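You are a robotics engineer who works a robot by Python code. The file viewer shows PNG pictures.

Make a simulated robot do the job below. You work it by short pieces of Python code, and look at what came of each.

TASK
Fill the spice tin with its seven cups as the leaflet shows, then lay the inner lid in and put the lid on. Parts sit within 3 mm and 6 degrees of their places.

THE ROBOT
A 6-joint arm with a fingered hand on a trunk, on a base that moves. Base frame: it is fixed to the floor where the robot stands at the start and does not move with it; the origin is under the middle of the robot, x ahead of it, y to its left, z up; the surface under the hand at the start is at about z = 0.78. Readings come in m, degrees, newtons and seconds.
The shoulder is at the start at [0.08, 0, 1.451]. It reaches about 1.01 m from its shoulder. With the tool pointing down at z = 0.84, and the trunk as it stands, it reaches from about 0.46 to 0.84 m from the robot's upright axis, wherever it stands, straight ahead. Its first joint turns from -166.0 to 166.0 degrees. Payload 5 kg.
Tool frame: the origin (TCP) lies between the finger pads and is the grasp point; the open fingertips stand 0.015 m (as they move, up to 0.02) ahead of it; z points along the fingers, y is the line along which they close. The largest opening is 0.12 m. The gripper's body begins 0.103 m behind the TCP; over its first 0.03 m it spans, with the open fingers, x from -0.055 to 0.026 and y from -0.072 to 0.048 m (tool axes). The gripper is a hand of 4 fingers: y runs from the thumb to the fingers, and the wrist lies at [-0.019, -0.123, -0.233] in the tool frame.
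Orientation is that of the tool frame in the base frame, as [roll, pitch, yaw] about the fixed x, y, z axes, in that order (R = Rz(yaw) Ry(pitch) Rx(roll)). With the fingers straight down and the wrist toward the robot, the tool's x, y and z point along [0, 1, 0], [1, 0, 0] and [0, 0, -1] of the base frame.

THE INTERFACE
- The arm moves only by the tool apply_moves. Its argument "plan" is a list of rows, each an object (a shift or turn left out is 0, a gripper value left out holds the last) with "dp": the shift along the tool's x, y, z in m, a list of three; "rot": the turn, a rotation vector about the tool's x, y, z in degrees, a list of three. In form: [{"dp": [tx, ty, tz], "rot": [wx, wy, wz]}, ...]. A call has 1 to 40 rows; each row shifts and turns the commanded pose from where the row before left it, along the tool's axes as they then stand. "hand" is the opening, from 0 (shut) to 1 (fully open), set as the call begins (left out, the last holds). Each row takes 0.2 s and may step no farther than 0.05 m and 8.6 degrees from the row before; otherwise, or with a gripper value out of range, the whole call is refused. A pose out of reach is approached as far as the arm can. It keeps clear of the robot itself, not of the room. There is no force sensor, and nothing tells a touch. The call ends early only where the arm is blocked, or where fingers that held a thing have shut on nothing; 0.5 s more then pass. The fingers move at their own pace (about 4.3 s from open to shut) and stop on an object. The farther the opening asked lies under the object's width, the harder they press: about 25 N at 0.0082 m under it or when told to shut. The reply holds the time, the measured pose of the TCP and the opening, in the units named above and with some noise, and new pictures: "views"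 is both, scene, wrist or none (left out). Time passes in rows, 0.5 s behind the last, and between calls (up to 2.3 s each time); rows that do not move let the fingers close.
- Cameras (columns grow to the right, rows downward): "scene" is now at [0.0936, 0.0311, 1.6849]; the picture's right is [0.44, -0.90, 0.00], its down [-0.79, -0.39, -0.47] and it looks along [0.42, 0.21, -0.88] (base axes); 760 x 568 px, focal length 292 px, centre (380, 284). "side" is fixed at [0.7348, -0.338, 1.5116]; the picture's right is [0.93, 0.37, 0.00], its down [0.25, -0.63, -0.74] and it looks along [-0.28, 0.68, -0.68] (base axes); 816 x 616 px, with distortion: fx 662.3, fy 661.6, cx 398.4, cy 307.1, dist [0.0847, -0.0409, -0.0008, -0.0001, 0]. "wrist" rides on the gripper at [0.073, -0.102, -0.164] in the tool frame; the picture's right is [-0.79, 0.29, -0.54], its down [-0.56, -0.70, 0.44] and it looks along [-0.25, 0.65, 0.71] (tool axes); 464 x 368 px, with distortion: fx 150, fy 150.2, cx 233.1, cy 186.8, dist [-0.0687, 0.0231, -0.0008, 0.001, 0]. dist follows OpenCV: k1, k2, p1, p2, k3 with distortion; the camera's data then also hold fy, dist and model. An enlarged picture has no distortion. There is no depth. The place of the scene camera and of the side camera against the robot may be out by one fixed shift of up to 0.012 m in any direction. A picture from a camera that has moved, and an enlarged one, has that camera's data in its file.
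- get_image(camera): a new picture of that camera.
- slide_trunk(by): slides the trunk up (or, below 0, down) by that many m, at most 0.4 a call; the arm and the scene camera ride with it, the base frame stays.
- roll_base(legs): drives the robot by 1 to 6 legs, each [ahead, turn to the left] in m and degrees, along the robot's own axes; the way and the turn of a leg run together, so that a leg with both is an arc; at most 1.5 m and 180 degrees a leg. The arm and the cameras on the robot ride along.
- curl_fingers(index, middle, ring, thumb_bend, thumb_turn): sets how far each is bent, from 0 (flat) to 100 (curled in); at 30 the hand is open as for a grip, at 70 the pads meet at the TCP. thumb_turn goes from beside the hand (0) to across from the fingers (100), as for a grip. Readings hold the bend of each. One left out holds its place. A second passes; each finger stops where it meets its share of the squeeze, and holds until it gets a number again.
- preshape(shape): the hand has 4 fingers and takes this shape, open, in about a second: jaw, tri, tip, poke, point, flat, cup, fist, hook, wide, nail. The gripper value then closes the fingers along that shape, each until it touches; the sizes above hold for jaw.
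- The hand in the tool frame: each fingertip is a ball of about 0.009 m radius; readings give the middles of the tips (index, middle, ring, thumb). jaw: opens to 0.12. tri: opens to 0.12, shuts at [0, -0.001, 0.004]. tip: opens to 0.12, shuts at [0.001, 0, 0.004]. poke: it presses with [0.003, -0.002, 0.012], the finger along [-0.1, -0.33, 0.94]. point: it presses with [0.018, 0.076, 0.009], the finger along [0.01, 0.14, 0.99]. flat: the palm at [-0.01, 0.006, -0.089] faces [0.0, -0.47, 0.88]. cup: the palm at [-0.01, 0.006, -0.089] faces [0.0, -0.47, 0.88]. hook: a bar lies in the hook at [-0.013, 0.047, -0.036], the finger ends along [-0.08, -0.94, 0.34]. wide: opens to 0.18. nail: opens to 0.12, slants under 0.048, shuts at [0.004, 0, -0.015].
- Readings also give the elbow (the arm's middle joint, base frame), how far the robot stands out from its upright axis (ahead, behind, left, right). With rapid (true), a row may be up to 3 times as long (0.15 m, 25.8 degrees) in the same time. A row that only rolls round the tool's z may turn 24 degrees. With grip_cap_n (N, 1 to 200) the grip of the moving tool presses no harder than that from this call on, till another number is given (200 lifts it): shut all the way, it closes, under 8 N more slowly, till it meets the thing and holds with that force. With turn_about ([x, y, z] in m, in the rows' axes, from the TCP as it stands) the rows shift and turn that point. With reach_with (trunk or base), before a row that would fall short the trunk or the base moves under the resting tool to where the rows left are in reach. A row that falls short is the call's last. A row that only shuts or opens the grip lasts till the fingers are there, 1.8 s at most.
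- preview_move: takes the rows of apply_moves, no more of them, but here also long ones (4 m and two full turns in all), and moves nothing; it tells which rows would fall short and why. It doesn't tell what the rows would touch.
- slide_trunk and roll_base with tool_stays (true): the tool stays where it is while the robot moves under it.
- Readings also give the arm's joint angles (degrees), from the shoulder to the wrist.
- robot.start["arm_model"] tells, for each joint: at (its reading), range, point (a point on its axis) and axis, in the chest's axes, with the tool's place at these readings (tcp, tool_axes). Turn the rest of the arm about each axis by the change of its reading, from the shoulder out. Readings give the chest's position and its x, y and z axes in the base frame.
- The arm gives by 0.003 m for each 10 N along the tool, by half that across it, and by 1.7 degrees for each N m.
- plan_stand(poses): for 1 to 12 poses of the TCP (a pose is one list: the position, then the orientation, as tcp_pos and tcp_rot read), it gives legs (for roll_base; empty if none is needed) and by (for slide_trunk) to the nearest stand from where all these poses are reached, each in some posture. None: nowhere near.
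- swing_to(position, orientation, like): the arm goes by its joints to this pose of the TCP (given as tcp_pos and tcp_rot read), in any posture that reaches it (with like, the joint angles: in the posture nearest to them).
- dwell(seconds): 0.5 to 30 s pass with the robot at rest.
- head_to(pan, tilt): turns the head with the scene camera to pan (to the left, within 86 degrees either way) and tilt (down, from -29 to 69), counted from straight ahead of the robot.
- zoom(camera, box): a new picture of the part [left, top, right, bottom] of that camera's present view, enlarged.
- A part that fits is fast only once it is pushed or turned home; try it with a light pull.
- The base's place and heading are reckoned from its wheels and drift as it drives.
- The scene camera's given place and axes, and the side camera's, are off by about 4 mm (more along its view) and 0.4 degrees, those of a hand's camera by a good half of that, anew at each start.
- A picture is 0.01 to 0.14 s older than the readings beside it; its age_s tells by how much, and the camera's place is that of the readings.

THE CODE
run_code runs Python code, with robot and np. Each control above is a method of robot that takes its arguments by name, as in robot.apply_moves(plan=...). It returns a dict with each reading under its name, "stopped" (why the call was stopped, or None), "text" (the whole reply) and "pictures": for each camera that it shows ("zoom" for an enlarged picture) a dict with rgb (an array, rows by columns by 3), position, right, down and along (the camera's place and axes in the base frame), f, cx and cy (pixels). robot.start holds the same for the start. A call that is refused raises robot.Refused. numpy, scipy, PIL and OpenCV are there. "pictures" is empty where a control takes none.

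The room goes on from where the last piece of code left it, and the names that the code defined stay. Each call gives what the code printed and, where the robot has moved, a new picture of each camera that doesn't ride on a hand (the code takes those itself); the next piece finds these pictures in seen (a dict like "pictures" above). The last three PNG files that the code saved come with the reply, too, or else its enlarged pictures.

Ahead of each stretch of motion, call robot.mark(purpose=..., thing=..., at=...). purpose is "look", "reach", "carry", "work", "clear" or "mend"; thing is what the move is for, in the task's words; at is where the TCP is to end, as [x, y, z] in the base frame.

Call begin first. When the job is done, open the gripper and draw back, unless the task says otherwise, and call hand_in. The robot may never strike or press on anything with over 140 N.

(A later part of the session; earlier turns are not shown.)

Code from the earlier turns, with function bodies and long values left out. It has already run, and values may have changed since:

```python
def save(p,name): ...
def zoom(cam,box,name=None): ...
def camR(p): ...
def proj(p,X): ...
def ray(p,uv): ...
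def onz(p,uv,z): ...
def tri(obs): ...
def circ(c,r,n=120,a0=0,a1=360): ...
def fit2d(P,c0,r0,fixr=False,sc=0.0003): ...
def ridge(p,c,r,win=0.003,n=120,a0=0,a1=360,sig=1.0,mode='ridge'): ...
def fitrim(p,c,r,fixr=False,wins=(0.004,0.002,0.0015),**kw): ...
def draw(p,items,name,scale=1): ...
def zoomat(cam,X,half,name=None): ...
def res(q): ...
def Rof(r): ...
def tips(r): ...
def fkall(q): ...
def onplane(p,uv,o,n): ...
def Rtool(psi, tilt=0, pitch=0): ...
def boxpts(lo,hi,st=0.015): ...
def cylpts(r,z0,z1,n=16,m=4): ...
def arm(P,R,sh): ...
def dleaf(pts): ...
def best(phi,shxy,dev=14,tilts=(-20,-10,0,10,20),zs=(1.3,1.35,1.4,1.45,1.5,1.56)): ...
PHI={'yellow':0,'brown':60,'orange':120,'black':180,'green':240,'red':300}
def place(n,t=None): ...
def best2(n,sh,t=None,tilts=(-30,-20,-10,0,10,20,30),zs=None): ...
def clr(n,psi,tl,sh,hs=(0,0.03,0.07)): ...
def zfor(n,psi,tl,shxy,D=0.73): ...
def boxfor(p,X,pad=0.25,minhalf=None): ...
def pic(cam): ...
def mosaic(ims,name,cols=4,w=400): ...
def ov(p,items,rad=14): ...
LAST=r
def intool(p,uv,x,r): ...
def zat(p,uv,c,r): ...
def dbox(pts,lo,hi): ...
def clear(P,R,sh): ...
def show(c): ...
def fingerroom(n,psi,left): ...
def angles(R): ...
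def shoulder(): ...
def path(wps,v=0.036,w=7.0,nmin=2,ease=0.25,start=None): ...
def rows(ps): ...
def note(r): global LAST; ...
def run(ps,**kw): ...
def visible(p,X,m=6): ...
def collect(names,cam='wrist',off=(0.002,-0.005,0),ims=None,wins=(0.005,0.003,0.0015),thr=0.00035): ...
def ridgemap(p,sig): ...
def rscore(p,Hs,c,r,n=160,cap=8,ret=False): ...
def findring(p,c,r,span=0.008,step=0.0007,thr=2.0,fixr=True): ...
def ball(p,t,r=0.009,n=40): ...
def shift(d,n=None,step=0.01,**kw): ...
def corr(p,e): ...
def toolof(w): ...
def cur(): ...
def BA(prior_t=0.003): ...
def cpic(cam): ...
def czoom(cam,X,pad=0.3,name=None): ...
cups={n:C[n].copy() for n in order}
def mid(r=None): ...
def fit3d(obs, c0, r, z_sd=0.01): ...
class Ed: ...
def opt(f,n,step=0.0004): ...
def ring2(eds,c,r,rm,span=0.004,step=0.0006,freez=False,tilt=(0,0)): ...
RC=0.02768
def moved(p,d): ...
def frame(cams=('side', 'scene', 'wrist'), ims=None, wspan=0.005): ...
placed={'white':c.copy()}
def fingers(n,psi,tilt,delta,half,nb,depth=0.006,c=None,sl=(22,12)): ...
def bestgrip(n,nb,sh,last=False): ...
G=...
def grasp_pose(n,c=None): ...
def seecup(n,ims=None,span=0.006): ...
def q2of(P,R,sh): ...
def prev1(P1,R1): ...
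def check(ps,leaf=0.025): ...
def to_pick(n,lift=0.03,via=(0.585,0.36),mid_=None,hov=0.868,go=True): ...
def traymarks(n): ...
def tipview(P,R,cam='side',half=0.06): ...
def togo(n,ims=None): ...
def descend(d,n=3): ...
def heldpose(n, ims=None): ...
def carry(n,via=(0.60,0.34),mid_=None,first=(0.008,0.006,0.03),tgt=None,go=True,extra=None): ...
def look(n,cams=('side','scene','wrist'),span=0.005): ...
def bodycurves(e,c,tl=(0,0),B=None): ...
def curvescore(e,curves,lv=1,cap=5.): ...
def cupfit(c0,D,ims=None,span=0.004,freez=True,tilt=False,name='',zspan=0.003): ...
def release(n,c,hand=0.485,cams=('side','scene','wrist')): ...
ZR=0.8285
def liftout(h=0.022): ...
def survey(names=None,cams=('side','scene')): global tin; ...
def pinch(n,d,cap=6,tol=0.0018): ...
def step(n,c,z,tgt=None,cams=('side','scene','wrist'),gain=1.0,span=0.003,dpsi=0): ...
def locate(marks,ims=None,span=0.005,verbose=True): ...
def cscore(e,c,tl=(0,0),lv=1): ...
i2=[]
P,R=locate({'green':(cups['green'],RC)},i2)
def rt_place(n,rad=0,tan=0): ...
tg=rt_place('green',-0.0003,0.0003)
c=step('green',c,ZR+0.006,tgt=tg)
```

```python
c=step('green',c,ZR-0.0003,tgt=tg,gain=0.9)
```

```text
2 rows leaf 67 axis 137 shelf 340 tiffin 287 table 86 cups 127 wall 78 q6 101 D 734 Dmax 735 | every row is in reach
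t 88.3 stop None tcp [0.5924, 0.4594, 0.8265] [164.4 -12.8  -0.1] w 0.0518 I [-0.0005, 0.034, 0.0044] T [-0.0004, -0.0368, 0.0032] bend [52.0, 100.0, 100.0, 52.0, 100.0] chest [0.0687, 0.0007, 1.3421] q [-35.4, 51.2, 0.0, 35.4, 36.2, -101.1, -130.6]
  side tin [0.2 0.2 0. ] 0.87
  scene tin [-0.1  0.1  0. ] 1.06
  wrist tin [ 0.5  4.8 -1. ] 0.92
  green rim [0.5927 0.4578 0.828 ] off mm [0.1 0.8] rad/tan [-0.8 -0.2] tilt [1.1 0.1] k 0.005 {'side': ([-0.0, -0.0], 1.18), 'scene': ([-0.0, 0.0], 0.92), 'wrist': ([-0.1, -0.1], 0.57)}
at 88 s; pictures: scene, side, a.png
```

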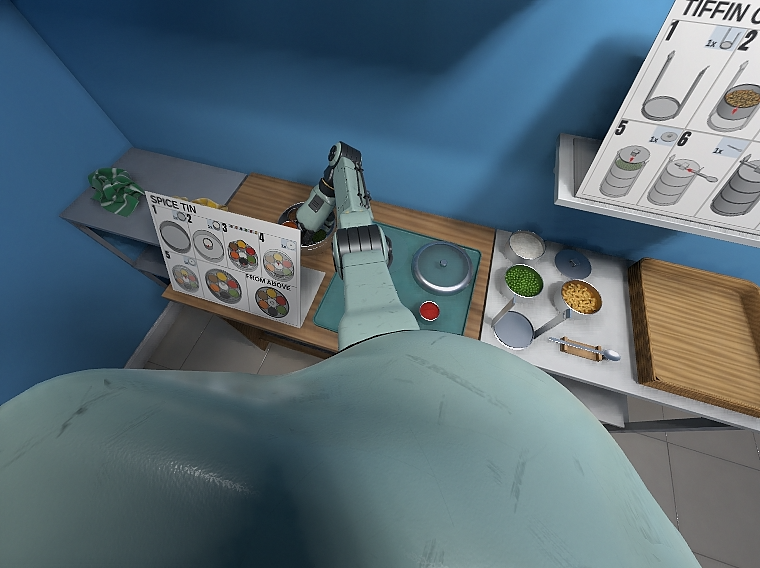

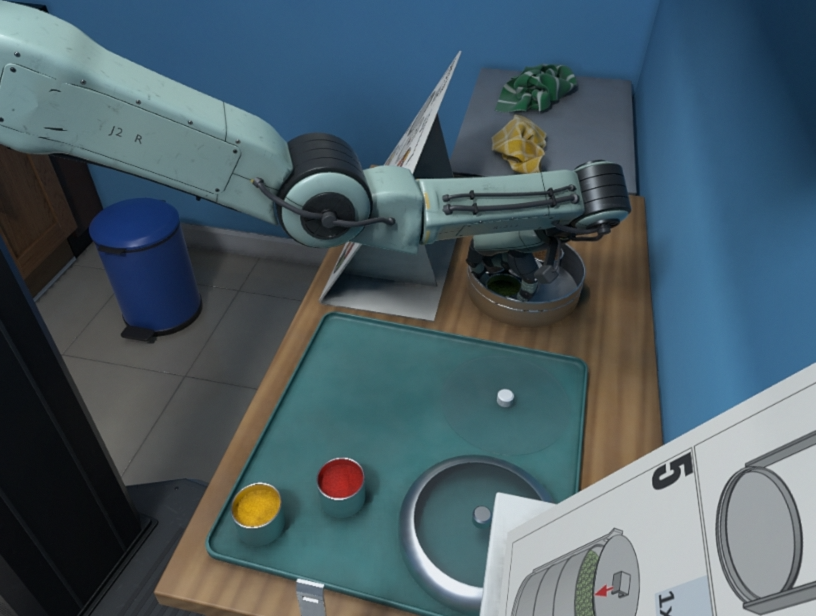

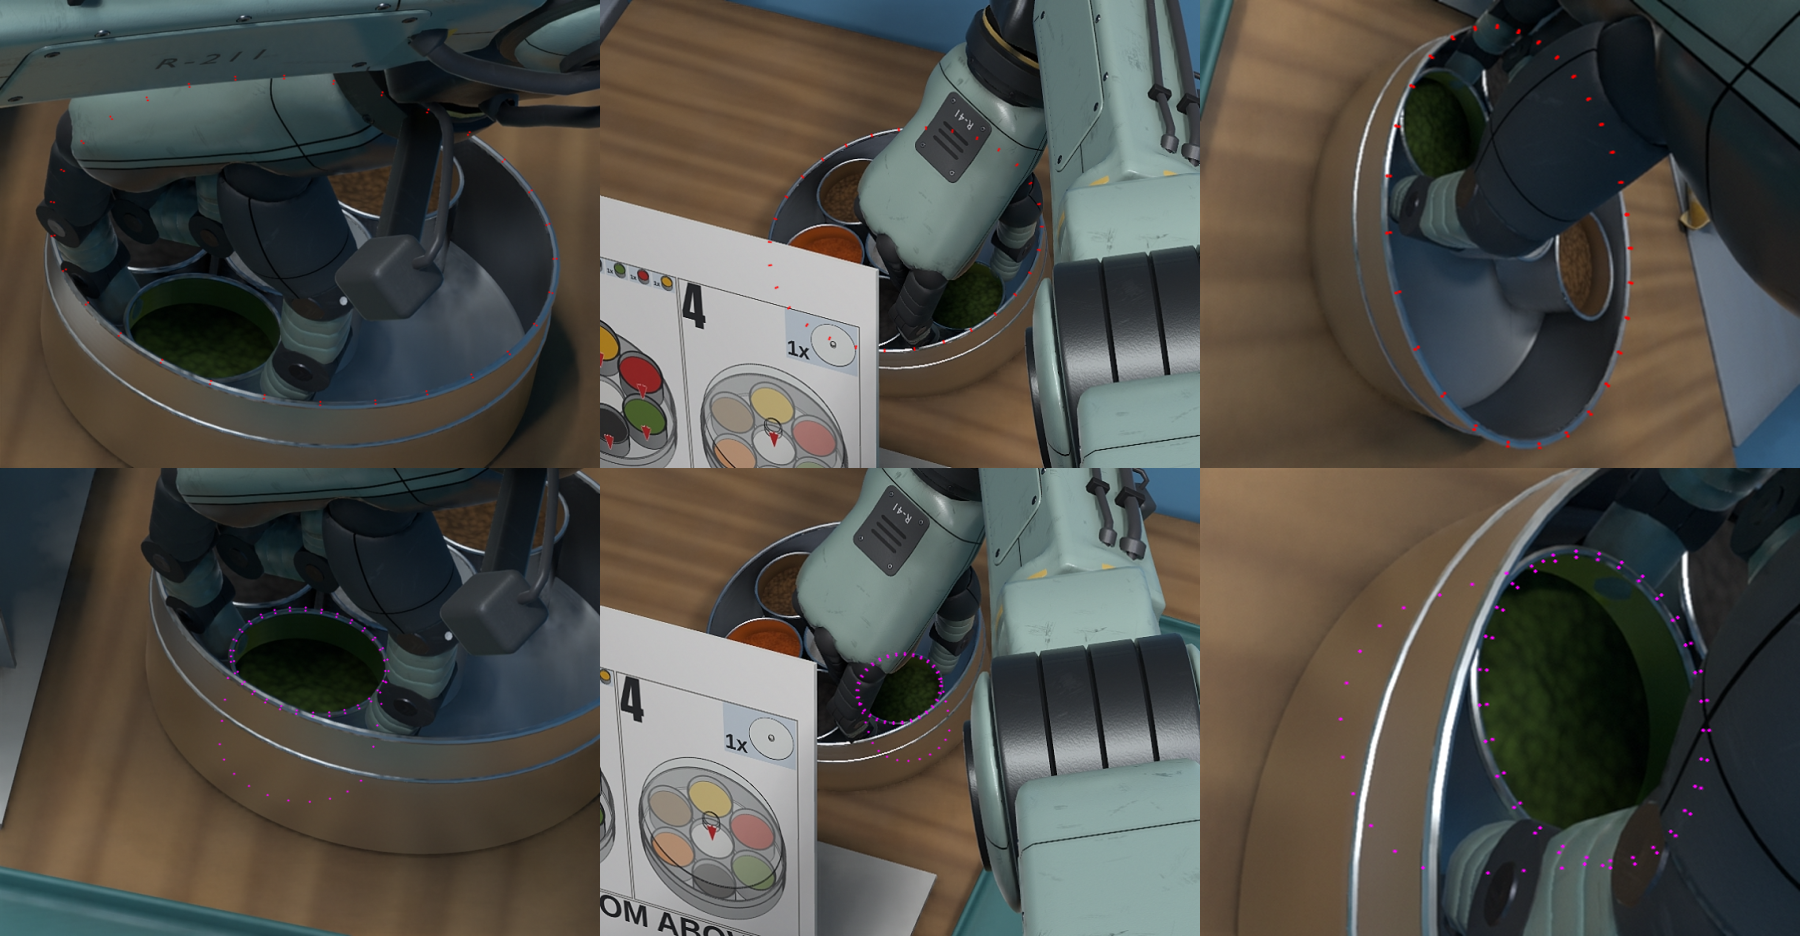

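```python
c=release('green',c,hand=0.482); placed['green']=c
if np.linalg.norm(c[:2]-place('green'))<0.0018:
    liftout()
    G['red'].update(pick=52,tilt=2,depth=0.0065)
    if to_pick('red',lift=0.012,via=(0.575,0.33),mid_=(112,-6),hov=0.862):
        ims=survey(); i2=[]; d=togo('red',i2); mosaic(ims+[i2[0],i2[-1]],'a.png',2,600)
```

```text
t 89.6 stop None tcp [0.5924, 0.4592, 0.8268] [164.3 -12.8  -0.1] w 0.057 I [-0.0005, 0.0359, 0.0058] T [-0.0001, -0.0399, 0.0051] bend [51.0, 100.0, 100.0, 51.0, 100.0] chest [0.0688, 0.0006, 1.3421] q [-35.4, 51.1, 0.0, 35.7, 36.2, -101.2, -130.5]
  side tin [-0.4 -0.3  0. ] 0.84
  scene tin [-0.7 -0.5  0. ] 1.03
  wrist tin [-0.2  2.3 -0.1] 0.95
  green rim [0.5931 0.4567 0.8281] off mm [ 0.6 -0.3] rad/tan [0.1 0.7] tilt [1.  1.2] k 0.012 {'side': ([-0.0, 0.3], 1.37), 'scene': ([0.0, 0.2], 0.99), 'wrist': ([0.2, -0.2], 1.06)}
t 90.8 stop None tcp [0.5909, 0.4593, 0.8467] [164.4 -12.8   0. ] w 0.0591 I [-0.0004, 0.0374, 0.0059] T [-0.0001, -0.0399, 0.0051] bend [50.0, 94.0, 96.0, 50.0, 100.0] chest [0.0683, 0.0005, 1.3421] q [-35.5, 50.1, 0.0, 41.1, 36.8, -104.8, -127.8]
24 rows leaf 68 axis 139 shelf 171 tiffin 61 table 106 cups 74 wall 79 q6 108 D 401 Dmax 727 | every row is in reach
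t 95.9 stop None tcp [0.5074, 0.0424, 0.8496] [52.1  1.8 -0.4] w 0.0728 I [0.0005, 0.0456, 0.005] T [0.0005, -0.0483, 0.0046] bend [45.0, 93.0, 95.0, 46.0, 100.0] chest [0.0685, 0.0004, 1.3421] q [13.5, -4.9, 0.0, 127.3, 35.4, -103.5, -50.6]
  side tin [-0.5 -0.5  0. ] 1.52
  scene tin [-1.  -0.4  0. ] 1.41
  tin moved [-0.0005 -0.0007 -0.    ]
  white rim [0.6126 0.5118 0.8285] off mm [-0.4  0.2] rad/tan [-0.4  0.2] tilt [-0. -0.] k 0.012 {'side': ([-0.0, 0.0], 2.23), 'scene': ([0.2, 0.1], 1.94)}
  brown rim [0.6342 0.5661 0.8285] off mm [ 0.3 -0.9] rad/tan [-0.8 -0.6] tilt [ 0. -0.] k 0.012 {'side': ([0.0, 0.0], 2.45), 'scene': ([-0.2, -0.1], 2.39)}
  orange rim [0.576  0.5564 0.8285] off mm [ 0.5 -1.1] rad/tan [-1.2  0.2] tilt [0. 0.] k 0.012 {'side': ([-0.1, 0.1], 2.29), 'scene': ([0.6, -0.4], 1.37)}
  black rim [0.5547 0.5038 0.8285] off mm [0.1 1.7] rad/tan [-0.4 -1.7] tilt [-0. -0.] k 0.012 {'side': ([-0.0, 0.0], 2.58), 'scene': ([0.2, 0.1], 1.22)}
  green rim [0.5927 0.4558 0.8285] off mm [ 0.6 -0.5] rad/tan [0.2 0.8] tilt [-0.  0.] k 0.012 {'side': ([-0.1, 0.1], 1.85), 'scene': ([0.0, -0.1], 2.08)}
  reading-true mm [ 2.4  0.3 -1.5] deg [-0.17 -0.13  0.01] {'red': 2.35, 'yellow': 3.04}
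  to go [  1.4   2.  -25.9] hand axes [ 0.1  2.5 25.9]
at 96 s; pictures: scene, side, a.png
```

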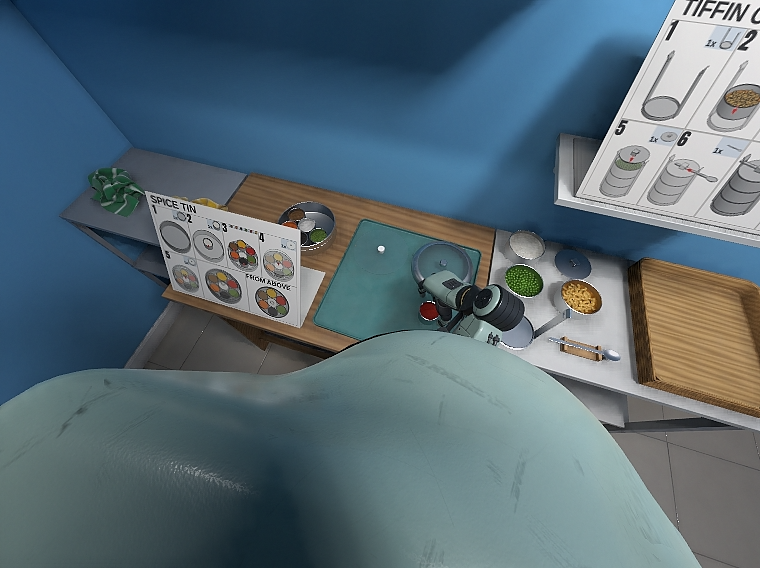

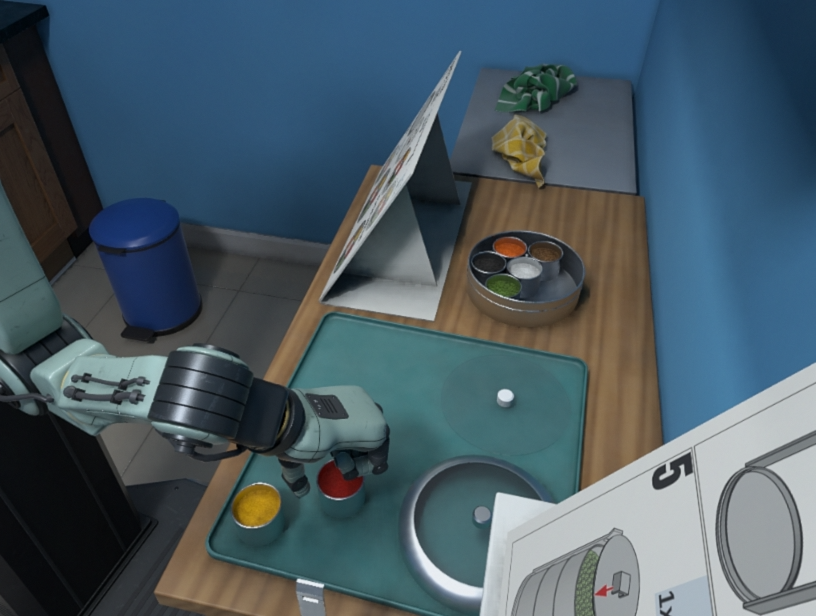

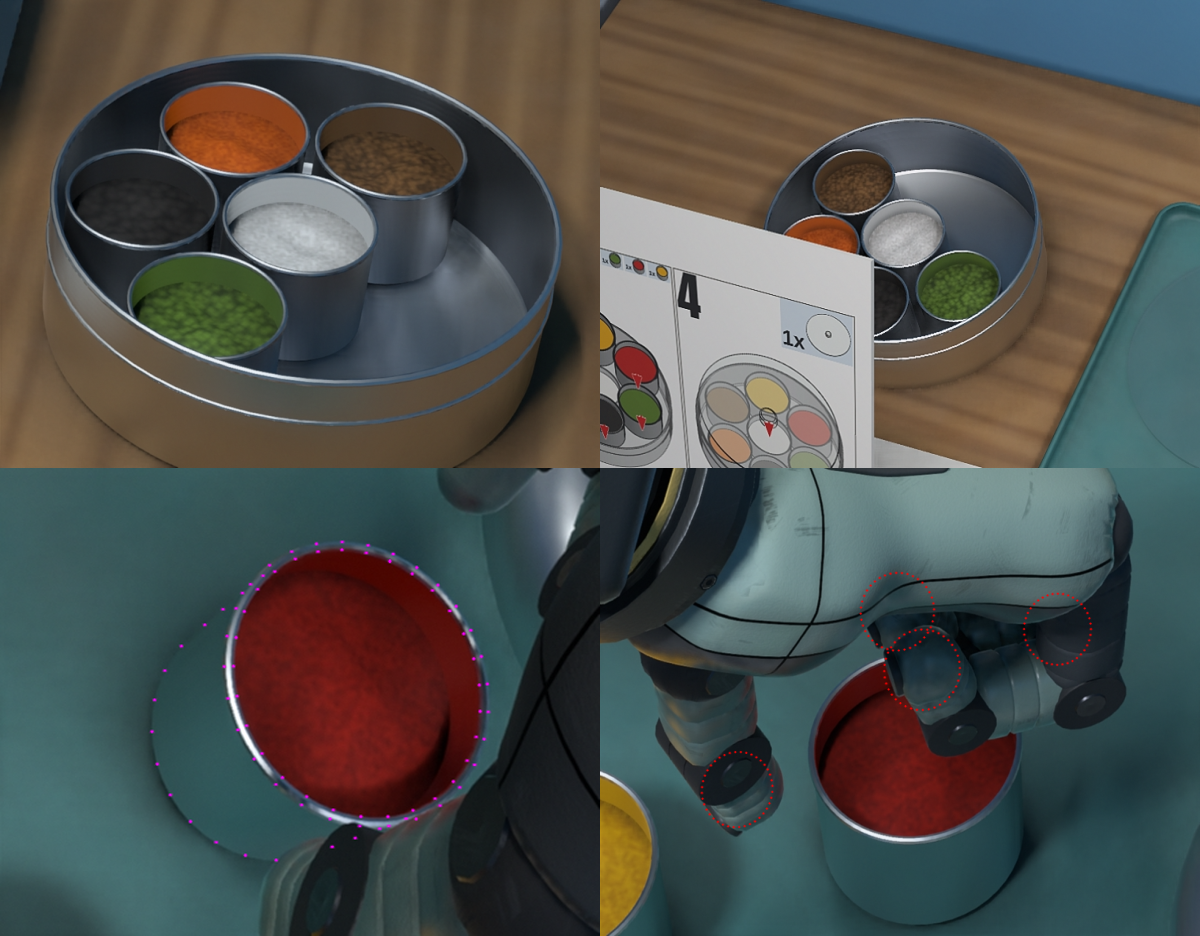

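```python
for psi in (41,42,43,44): print(psi,fingers('red',psi+9.3,2,0,0.0392,['white','green'],0.0065,sl=(28,15)).round(1))
G['red']['psi']=43+9.3
if pinch('red',d):
    if carry('red',first=(0.004,0.006,0.025),extra=(0.545,0.16,0.872,52),via=(0.62,0.34),mid_=52): c=look('red')
```

```text
41 [12.4 27.6  1.8  1.2]
42 [13.1 27.   1.3  1.9]
43 [13.8 26.4  0.7  2.5]
44 [14.5 25.8  0.2  3.2]
t 96.9 stop None tcp [0.5061, 0.0453, 0.8252] [52.1  1.8 -0.3] w 0.0728 I [0.0005, 0.0456, 0.005] T [0.0005, -0.0483, 0.0046] bend [45.0, 93.0, 95.0, 46.0, 100.0] chest [0.0684, 0.0004, 1.3421] q [12.9, -6.4, 0.0, 124.1, 34.6, -99.5, -52.9]
  reading-true mm [ 1.5  1.  -0.7] deg [-0.21 -0.04 -0.1 ] {'red': 1.71, 'yellow': 2.98}
  to go [ 0.9 -0.6 -0.2] hand axes [-1.   0.1  0.2]
t 98.6 stop None tcp [0.5063, 0.0452, 0.8252] [52.1  1.8 -0.3] w 0.0511 I [0.0, 0.0331, 0.0053] T [0.0005, -0.0368, 0.0034] bend [53.0, 96.0, 98.0, 52.0, 100.0] chest [0.0685, 0.0004, 1.3421] q [13.0, -6.4, 0.0, 124.1, 34.6, -99.4, -53.0]
20 rows leaf 32 axis 111 shelf 190 tiffin 55 table 92 cups 52 wall 115 q6 102 D 404 Dmax 616 | every row is in reach
t 103.1 stop None tcp [0.6528, 0.4688, 0.8754] [52.1  1.8 -0.3] w 0.0511 I [0.0, 0.0331, 0.0053] T [0.0005, -0.0368, 0.0034] bend [53.0, 100.0, 100.0, 52.0, 100.0] chest [0.0685, 0.0007, 1.3421] q [-38.2, 31.1, 0.0, 81.4, 10.0, -76.5, -12.5]
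  side tin [-0.1  0.4  0. ] 1.1
  scene tin [-0.5  0.3  0. ] 1.01
  wrist tin [ 3.2  3.4 -0.6] 1.34
  red rim [0.6523 0.465  0.8797] off mm [ 1.8 -0.9] rad/tan [1.8 0.9] tilt [0.1 0.7] k 0.016 {'side': ([0.0, 0.1], 2.15), 'scene': ([-0.1, -0.3], 1.9), 'wrist': ([-1.3, -0.7], 0.94)}
at 103 s; pictures: scene, side, a.png
```

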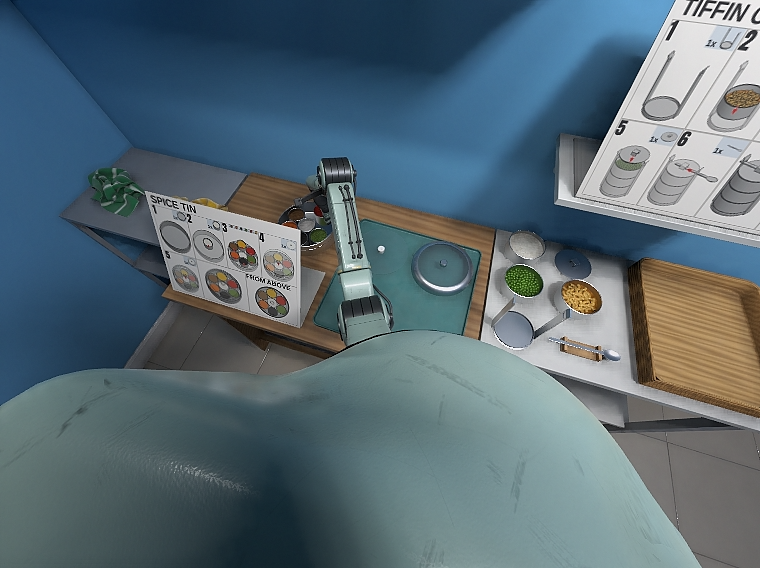

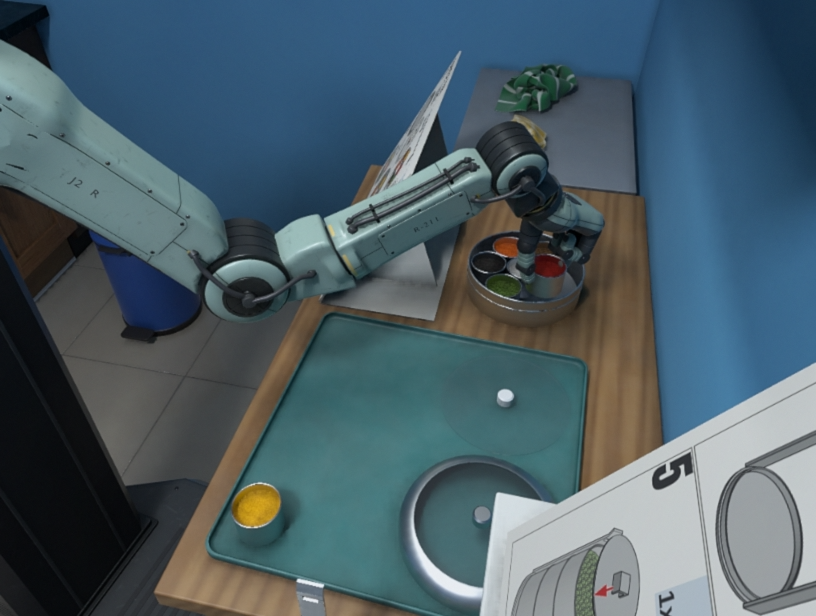

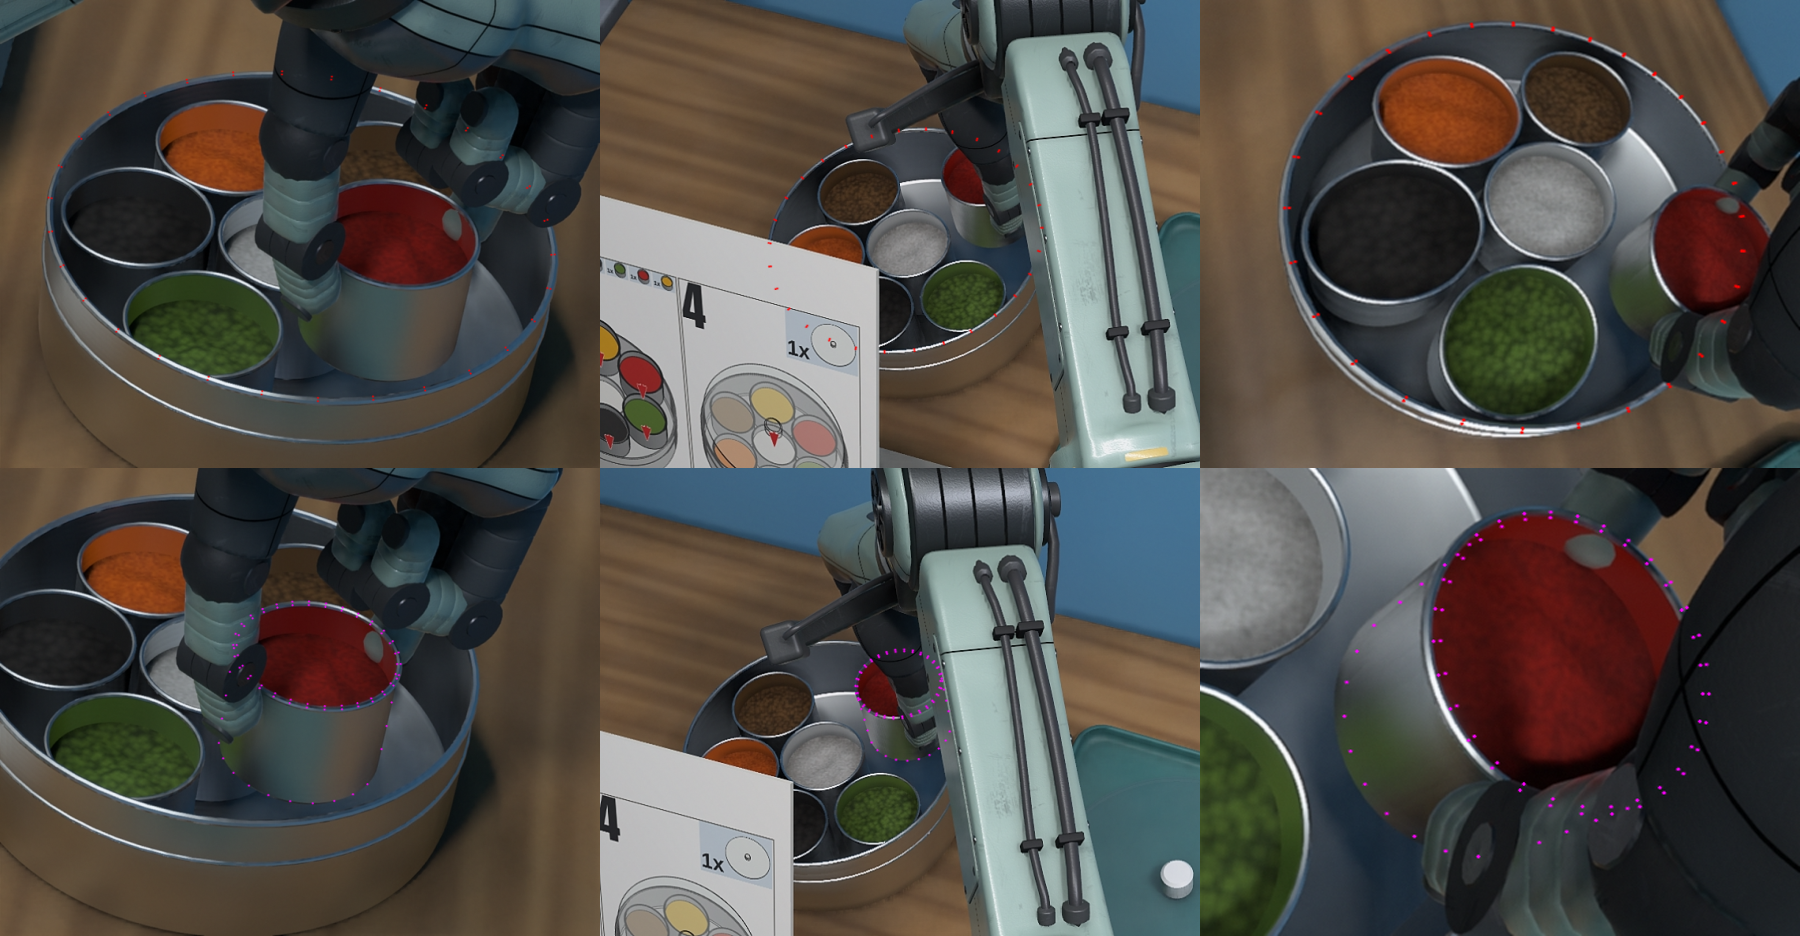

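```python
tg=rt_place('red',0,-0.0002)
c=step('red',c,ZR+0.006,tgt=tg,gain=0.85)
if np.linalg.norm(c[:2]-place('red'))<0.002 and abs(c[2]-ZR-0.006)<0.0025:
    c=step('red',c,ZR-0.0005,tgt=tg,gain=0.8)
```

```text
7 rows leaf 47 axis 106 shelf 378 tiffin 243 table 96 cups 103 wall 111 q6 76 D 620 Dmax 637 | every row is in reach
t 104.8 stop None tcp [0.6524, 0.4706, 0.8319] [52.1  1.8 -0.3] w 0.0511 I [0.0, 0.0331, 0.0053] T [0.0005, -0.0368, 0.0034] bend [53.0, 100.0, 100.0, 52.0, 100.0] chest [0.0686, 0.0007, 1.3421] q [-38.4, 29.5, 0.0, 76.7, 10.3, -70.2, -13.5]
  side tin [-0.2  0.5  0. ] 0.91
  scene tin [-0.3  0.1  0. ] 1.16
  wrist tin [-0.7  3.3 -4.7] 1.26
  red rim [0.6509 0.4659 0.8353] off mm [0.4 0.1] rad/tan [0.2 0.3] tilt [ 0.  -0.2] k 0.018 {'side': ([-0.1, -0.1], 1.25), 'scene': ([0.0, -0.0], 1.41), 'wrist': ([0.6, 0.5], 1.28)}
2 rows leaf 48 axis 104 shelf 383 tiffin 243 table 88 cups 99 wall 116 q6 70 D 635 Dmax 638 | every row is in reach
t 105.6 stop None tcp [0.6503, 0.4699, 0.8233] [52.1  1.8 -0.3] w 0.0511 I [0.0, 0.0331, 0.0053] T [0.0005, -0.0368, 0.0034] bend [53.0, 100.0, 100.0, 52.0, 100.0] chest [0.0686, 0.0006, 1.3421] q [-38.4, 29.2, 0.0, 75.8, 10.3, -69.1, -13.6]
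  side tin [-0.2  0.5  0. ] 0.88
  scene tin [-0.3  0.2  0. ] 1.17
  wrist tin [ 0.6  4.9 -2.5] 1.23
  red rim [0.6503 0.4645 0.8291] off mm [-0.1 -1.4] rad/tan [ 1. -1.] tilt [-0.9  0.4] k 0.001 {'side': ([0.1, 0.3], 1.05), 'scene': ([-0.2, -0.3], 1.23), 'wrist': ([-0.2, 0.2], 1.22)}
at 106 s; pictures: scene, side, a.png
```

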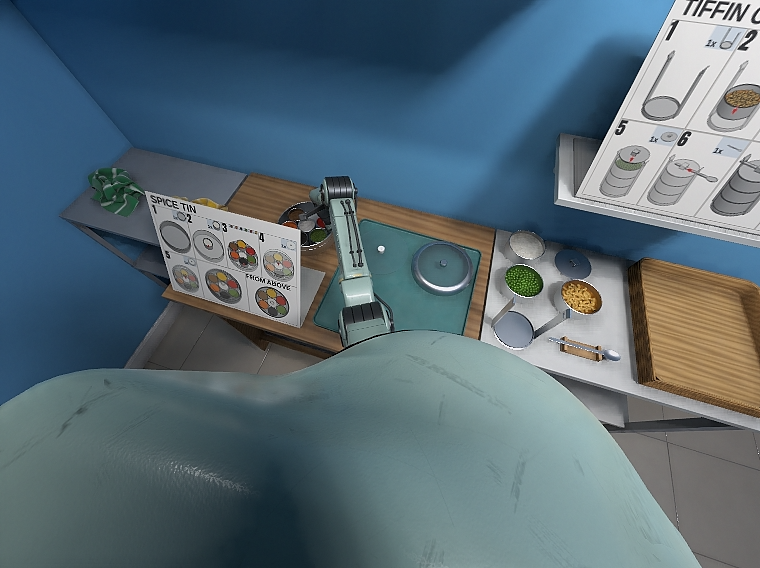

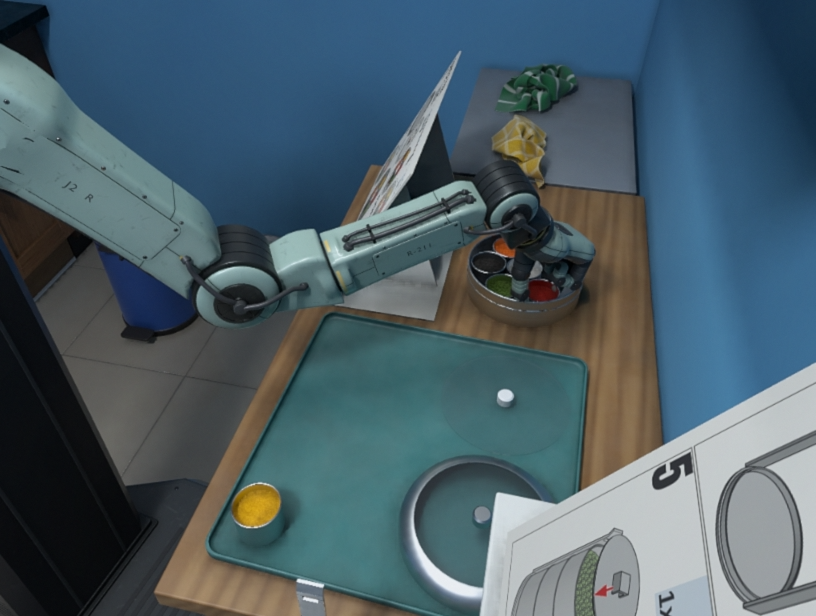

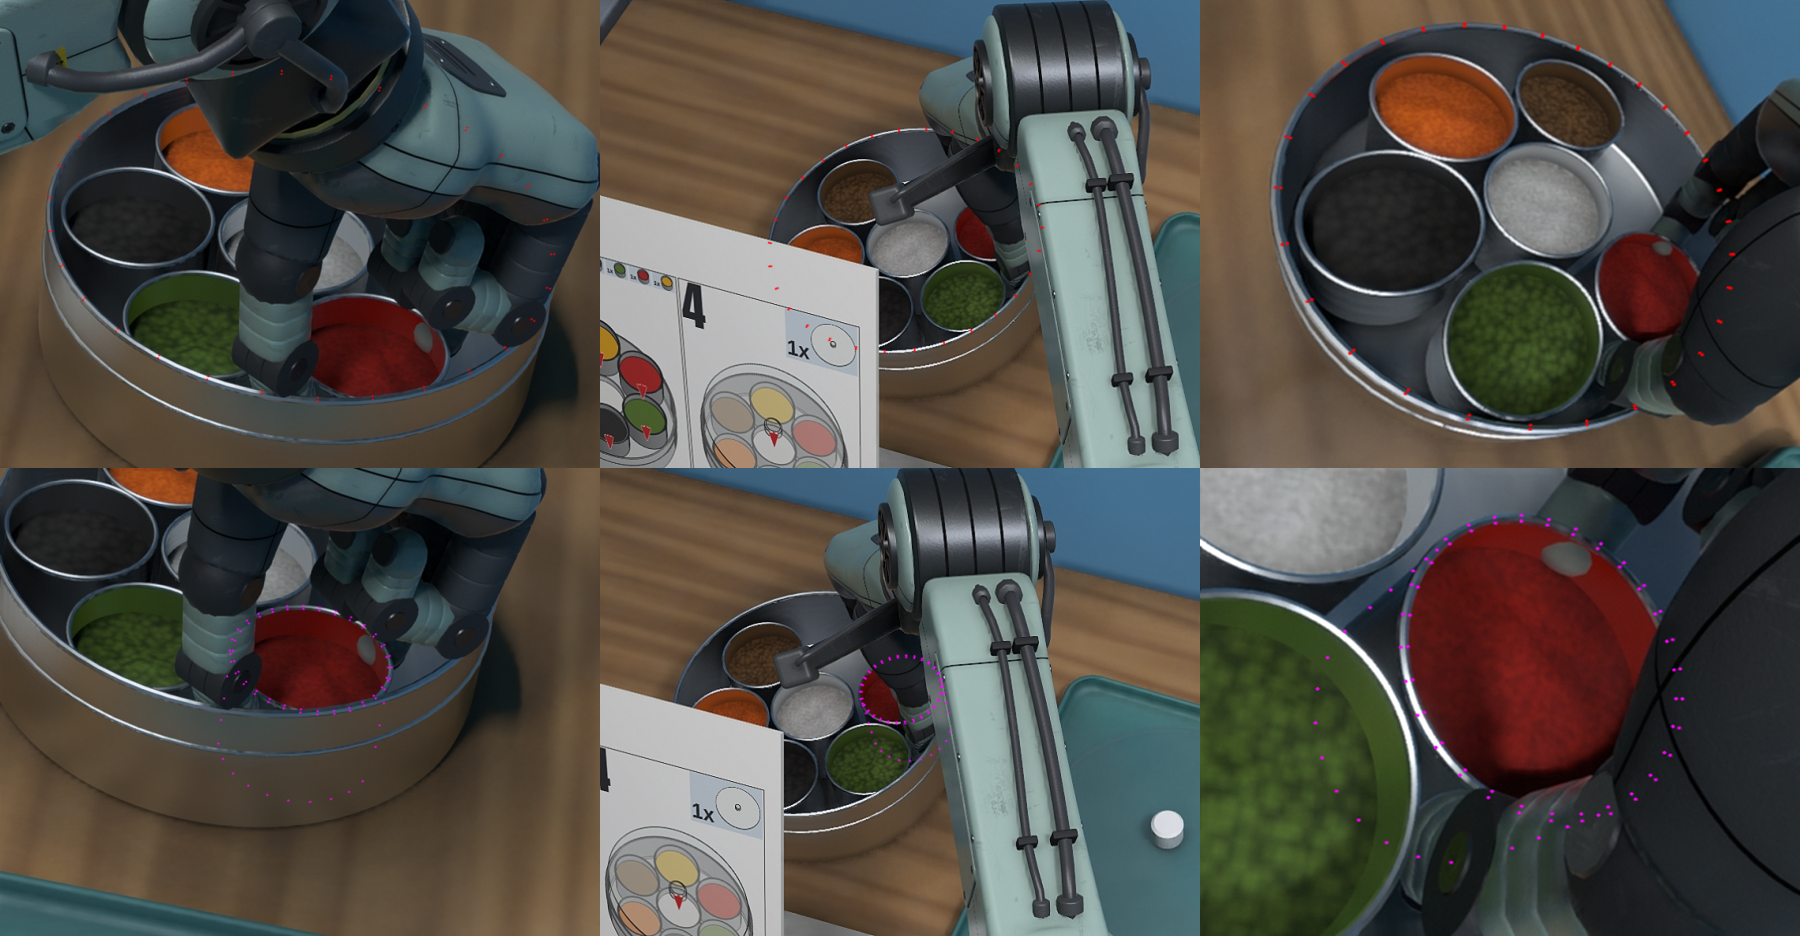

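```python
c=release('red',c,hand=0.482); placed['red']=c
if np.linalg.norm(c[:2]-place('red'))<0.002:
    liftout()
    for psi in (54,57,60,63):
        G['yellow']['pick']=psi; Pg=grasp_pose('yellow'); R1=Rtool(psi,G['yellow']['tilt'])
        print(psi,np.round(q2of(Pg,R1,shoulder()),1),np.round(q2of(Pg+[0,0,0.028],R1,shoulder()),1),prev1(Pg,R1)[:100])
        to_pick('yellow',lift=0.012,via=(0.56,0.22),hov=0.855,go=False)
    for t in (-5,0):
      for dd in (0.007,0.008,0.009):
        print(t,dd,[fingers('yellow',psi+9.3,t,-dd,np.sqrt(0.03725**2-dd*dd)+0.0012,['white','brown','red'],0.005,sl=(28,15)).round(1) for psi in (89,90,91)],clear(np.r_[place('yellow')+[0.008,0.004],0.826],Rtool(99.3,t),shoulder()) and clear(np.r_[place('yellow')+[0.008,0.004],0.826],Rtool(99.3,t),shoulder())['D'])
```

```text
t 106.7 stop None tcp [0.6503, 0.4703, 0.8238] [52.1  1.8 -0.3] w 0.0556 I [-0.0002, 0.0368, 0.0054] T [0.0004, -0.0377, 0.0034] bend [51.0, 100.0, 100.0, 52.0, 100.0] chest [0.0686, 0.0007, 1.3421] q [-38.4, 29.3, 0.0, 75.8, 10.3, -69.1, -13.6]
  side tin [-0.2  0.5  0. ] 0.9
  scene tin [-0.4  0.2  0. ] 1.17
  wrist tin [-0.1  3.8 -3.2] 1.24
  red rim [0.6507 0.4665 0.8278] off mm [0.3 0.7] rad/tan [-0.4  0.6] tilt [0.4 0.7] k 0.020 {'side': ([-0.1, -0.0], 1.13), 'scene': ([0.0, -0.0], 1.15), 'wrist': ([0.0, 0.1], 1.27)}
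t 107.8 stop None tcp [0.6496, 0.4689, 0.8452] [52.1  1.7 -0.3] w 0.0575 I [-0.0002, 0.0368, 0.0054] T [-0.0004, -0.0403, 0.0035] bend [51.0, 100.0, 100.0, 50.0, 100.0] chest [0.0684, 0.0006, 1.3421] q [-38.4, 29.7, 0.0, 78.6, 10.1, -72.2, -13.0]
54 [-15.  -30.1 104.5   0.4] [-13.1 -30.1 108.8   0.4] every row is in reach
19 rows leaf 22 axis 105 shelf 221 tiffin 37 table 111 cups 74 wall 116 q6 108 D 356 Dmax 628 | every row is in reach
NOT RUN
57 [-14.  -30.1 106.3   0.4] [-12.1 -30.1 110.5   0.4] every row is in reach
19 rows leaf 22 axis 105 shelf 217 tiffin 34 table 111 cups 74 wall 116 q6 109 D 360 Dmax 628 | every row is in reach
NOT RUN
60 [-13.1 -30.1 108.1   0.4] [-11.2 -30.1 112.2   0.4] every row is in reach
19 rows leaf 23 axis 105 shelf 212 tiffin 31 table 111 cups 74 wall 116 q6 111 D 365 Dmax 628 | every row is in reach
NOT RUN
63 [-12.1 -30.  109.8   0.4] [-10.3 -30.  113.9   0.4] every row is in reach
19 rows leaf 23 axis 105 shelf 208 tiffin 29 table 111 cups 74 wall 116 q6 113 D 369 Dmax 628 | every row is in reach
NOT RUN
-5 0.007 [array([ 2.1,  0.4,  5.4, -0.6]), array([ 2.7, -0.3,  4.8,  0.1]), array([ 3.3, -1. ,  4.2,  0.8])] 0.7379939658234567
-5 0.008 [array([1.5, 1.4, 4.6, 0.4]), array([2. , 0.7, 4.1, 1.1]), array([ 2.6, -0. ,  3.5,  1.8])] 0.7379939658234567
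-5 0.009 [array([0.8, 2.4, 3.9, 1.4]), array([1.4, 1.7, 3.3, 2.1]), array([1.9, 1. , 2.8, 2.8])] 0.7379939658234567
0 0.007 [array([1.1, 1. , 4.4, 0. ]), array([1.7, 0.3, 3.8, 0.7]), array([ 2.2, -0.5,  3.3,  1.4])] None
0 0.008 [array([0.4, 2. , 3.6, 1. ]), array([1. , 1.3, 3.1, 1.7]), array([1.5, 0.6, 2.5, 2.4])] None
0 0.009 [array([-0.2,  3. ,  2.9,  2. ]), array([0.3, 2.3, 2.3, 2.7]), array([0.9, 1.6, 1.8, 3.4])] None
at 108 s; pictures: scene, side, a.png
```

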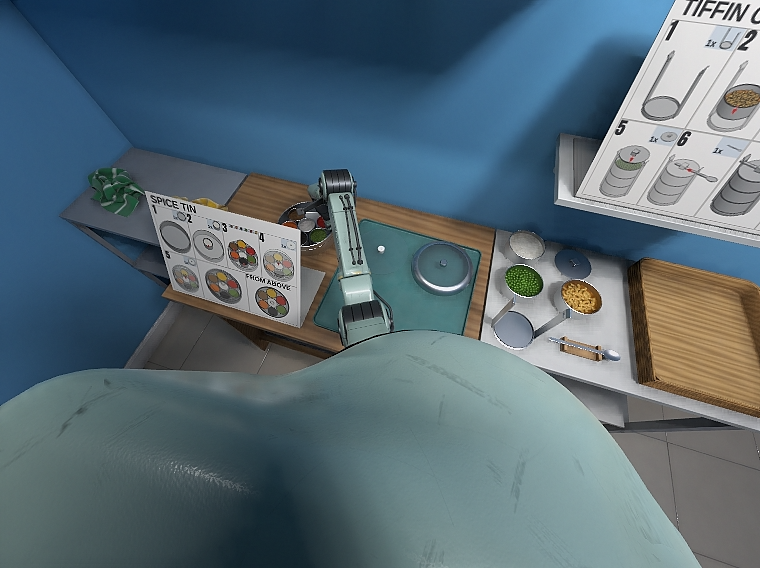

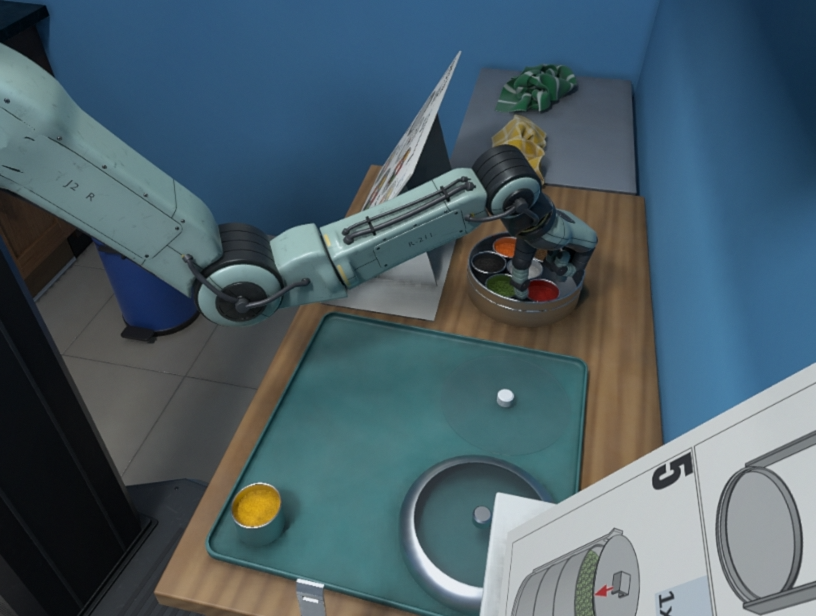

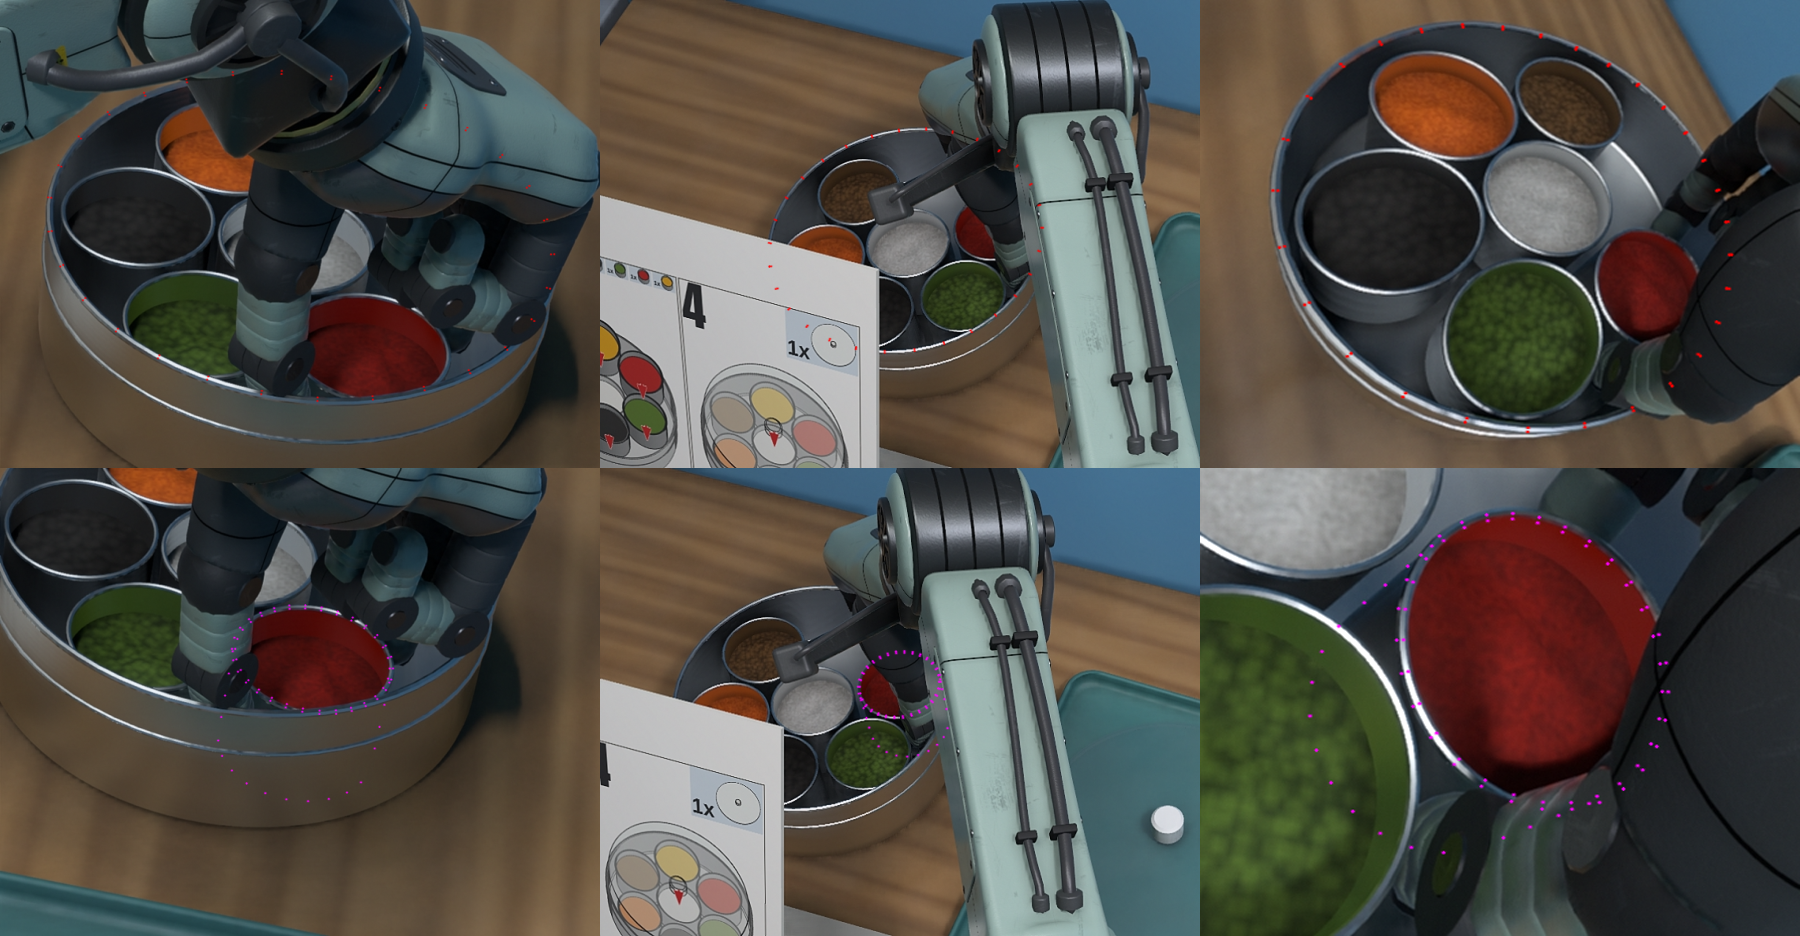

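```python
G['yellow'].update(pick=56,tilt=-6,d=-0.008,depth=0.0052,psi=99.3)
if to_pick('yellow',lift=0.012,via=(0.62,0.30),mid_=(55,2),hov=0.855):
    ims=survey(); i2=[]; d=togo('yellow',i2); mosaic(ims+[i2[0],i2[-1]],'a.png',2,700)
```

```text
19 rows leaf 35 axis 105 shelf 190 tiffin 37 table 109 cups 74 wall 116 q6 108 D 357 Dmax 628 | every row is in reach
t 112.1 stop None tcp [0.4422, -0.028, 0.8516] [56.1 -6.   0.2] w 0.0735 I [0.0001, 0.0463, 0.0061] T [-0.0002, -0.0473, 0.0042] bend [45.0, 93.0, 95.0, 46.0, 100.0] chest [0.0684, 0.0003, 1.3421] q [30.1, -12.7, 0.0, 135.2, 38.8, -108.9, -70.6]
  side tin [-0.   0.4  0. ] 1.53
  scene tin [-0.6  0.3  0. ] 1.44
  white rim [0.6127 0.5116 0.8285] off mm [-0.3 -0. ] rad/tan [-0.3 -0. ] tilt [0. 0.] k 0.012 {'side': ([0.0, -0.0], 1.94), 'scene': ([-0.0, 0.1], 1.96)}
  brown rim [0.6343 0.5659 0.8285] off mm [ 0.3 -1.1] rad/tan [-0.9 -0.7] tilt [-0. -0.] k 0.012 {'side': ([0.1, -0.0], 2.39), 'scene': ([-0.2, 0.0], 2.4)}
  orange rim [0.576  0.5564 0.8285] off mm [ 0.6 -1.1] rad/tan [-1.2  0.2] tilt [0. 0.] k 0.012 {'side': ([-0.1, 0.1], 2.3), 'scene': ([0.5, -0.3], 1.37)}
  black rim [0.5547 0.5037 0.8285] off mm [0.1 1.6] rad/tan [-0.3 -1.6] tilt [-0. -0.] k 0.012 {'side': ([0.0, -0.1], 2.58), 'scene': ([0.2, 0.2], 1.22)}
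  green rim [0.5927 0.4557 0.8285] off mm [ 0.7 -0.6] rad/tan [0.3 0.8] tilt [-0.  0.] k 0.012 {'side': ([-0.0, 0.0], 2.02), 'scene': ([0.0, -0.0], 2.22)}
  red rim [0.6505 0.4657 0.8285] off mm [ 0.  -0.2] rad/tan [ 0.1 -0.1] tilt [-0.  0.] k 0.012 {'side': ([0.0, -0.0], 2.0), 'scene': ([-0.0, -0.0], 2.47)}
  reading-true mm [ 1.7  0.8 -1.3] deg [-0.31  0.12 -0.  ] {'yellow': 2.45}
  to go [ -0.9   2.2 -25.5] hand axes [ 2.   1.3 25.5]
at 112 s; pictures: scene, side, a.png
```

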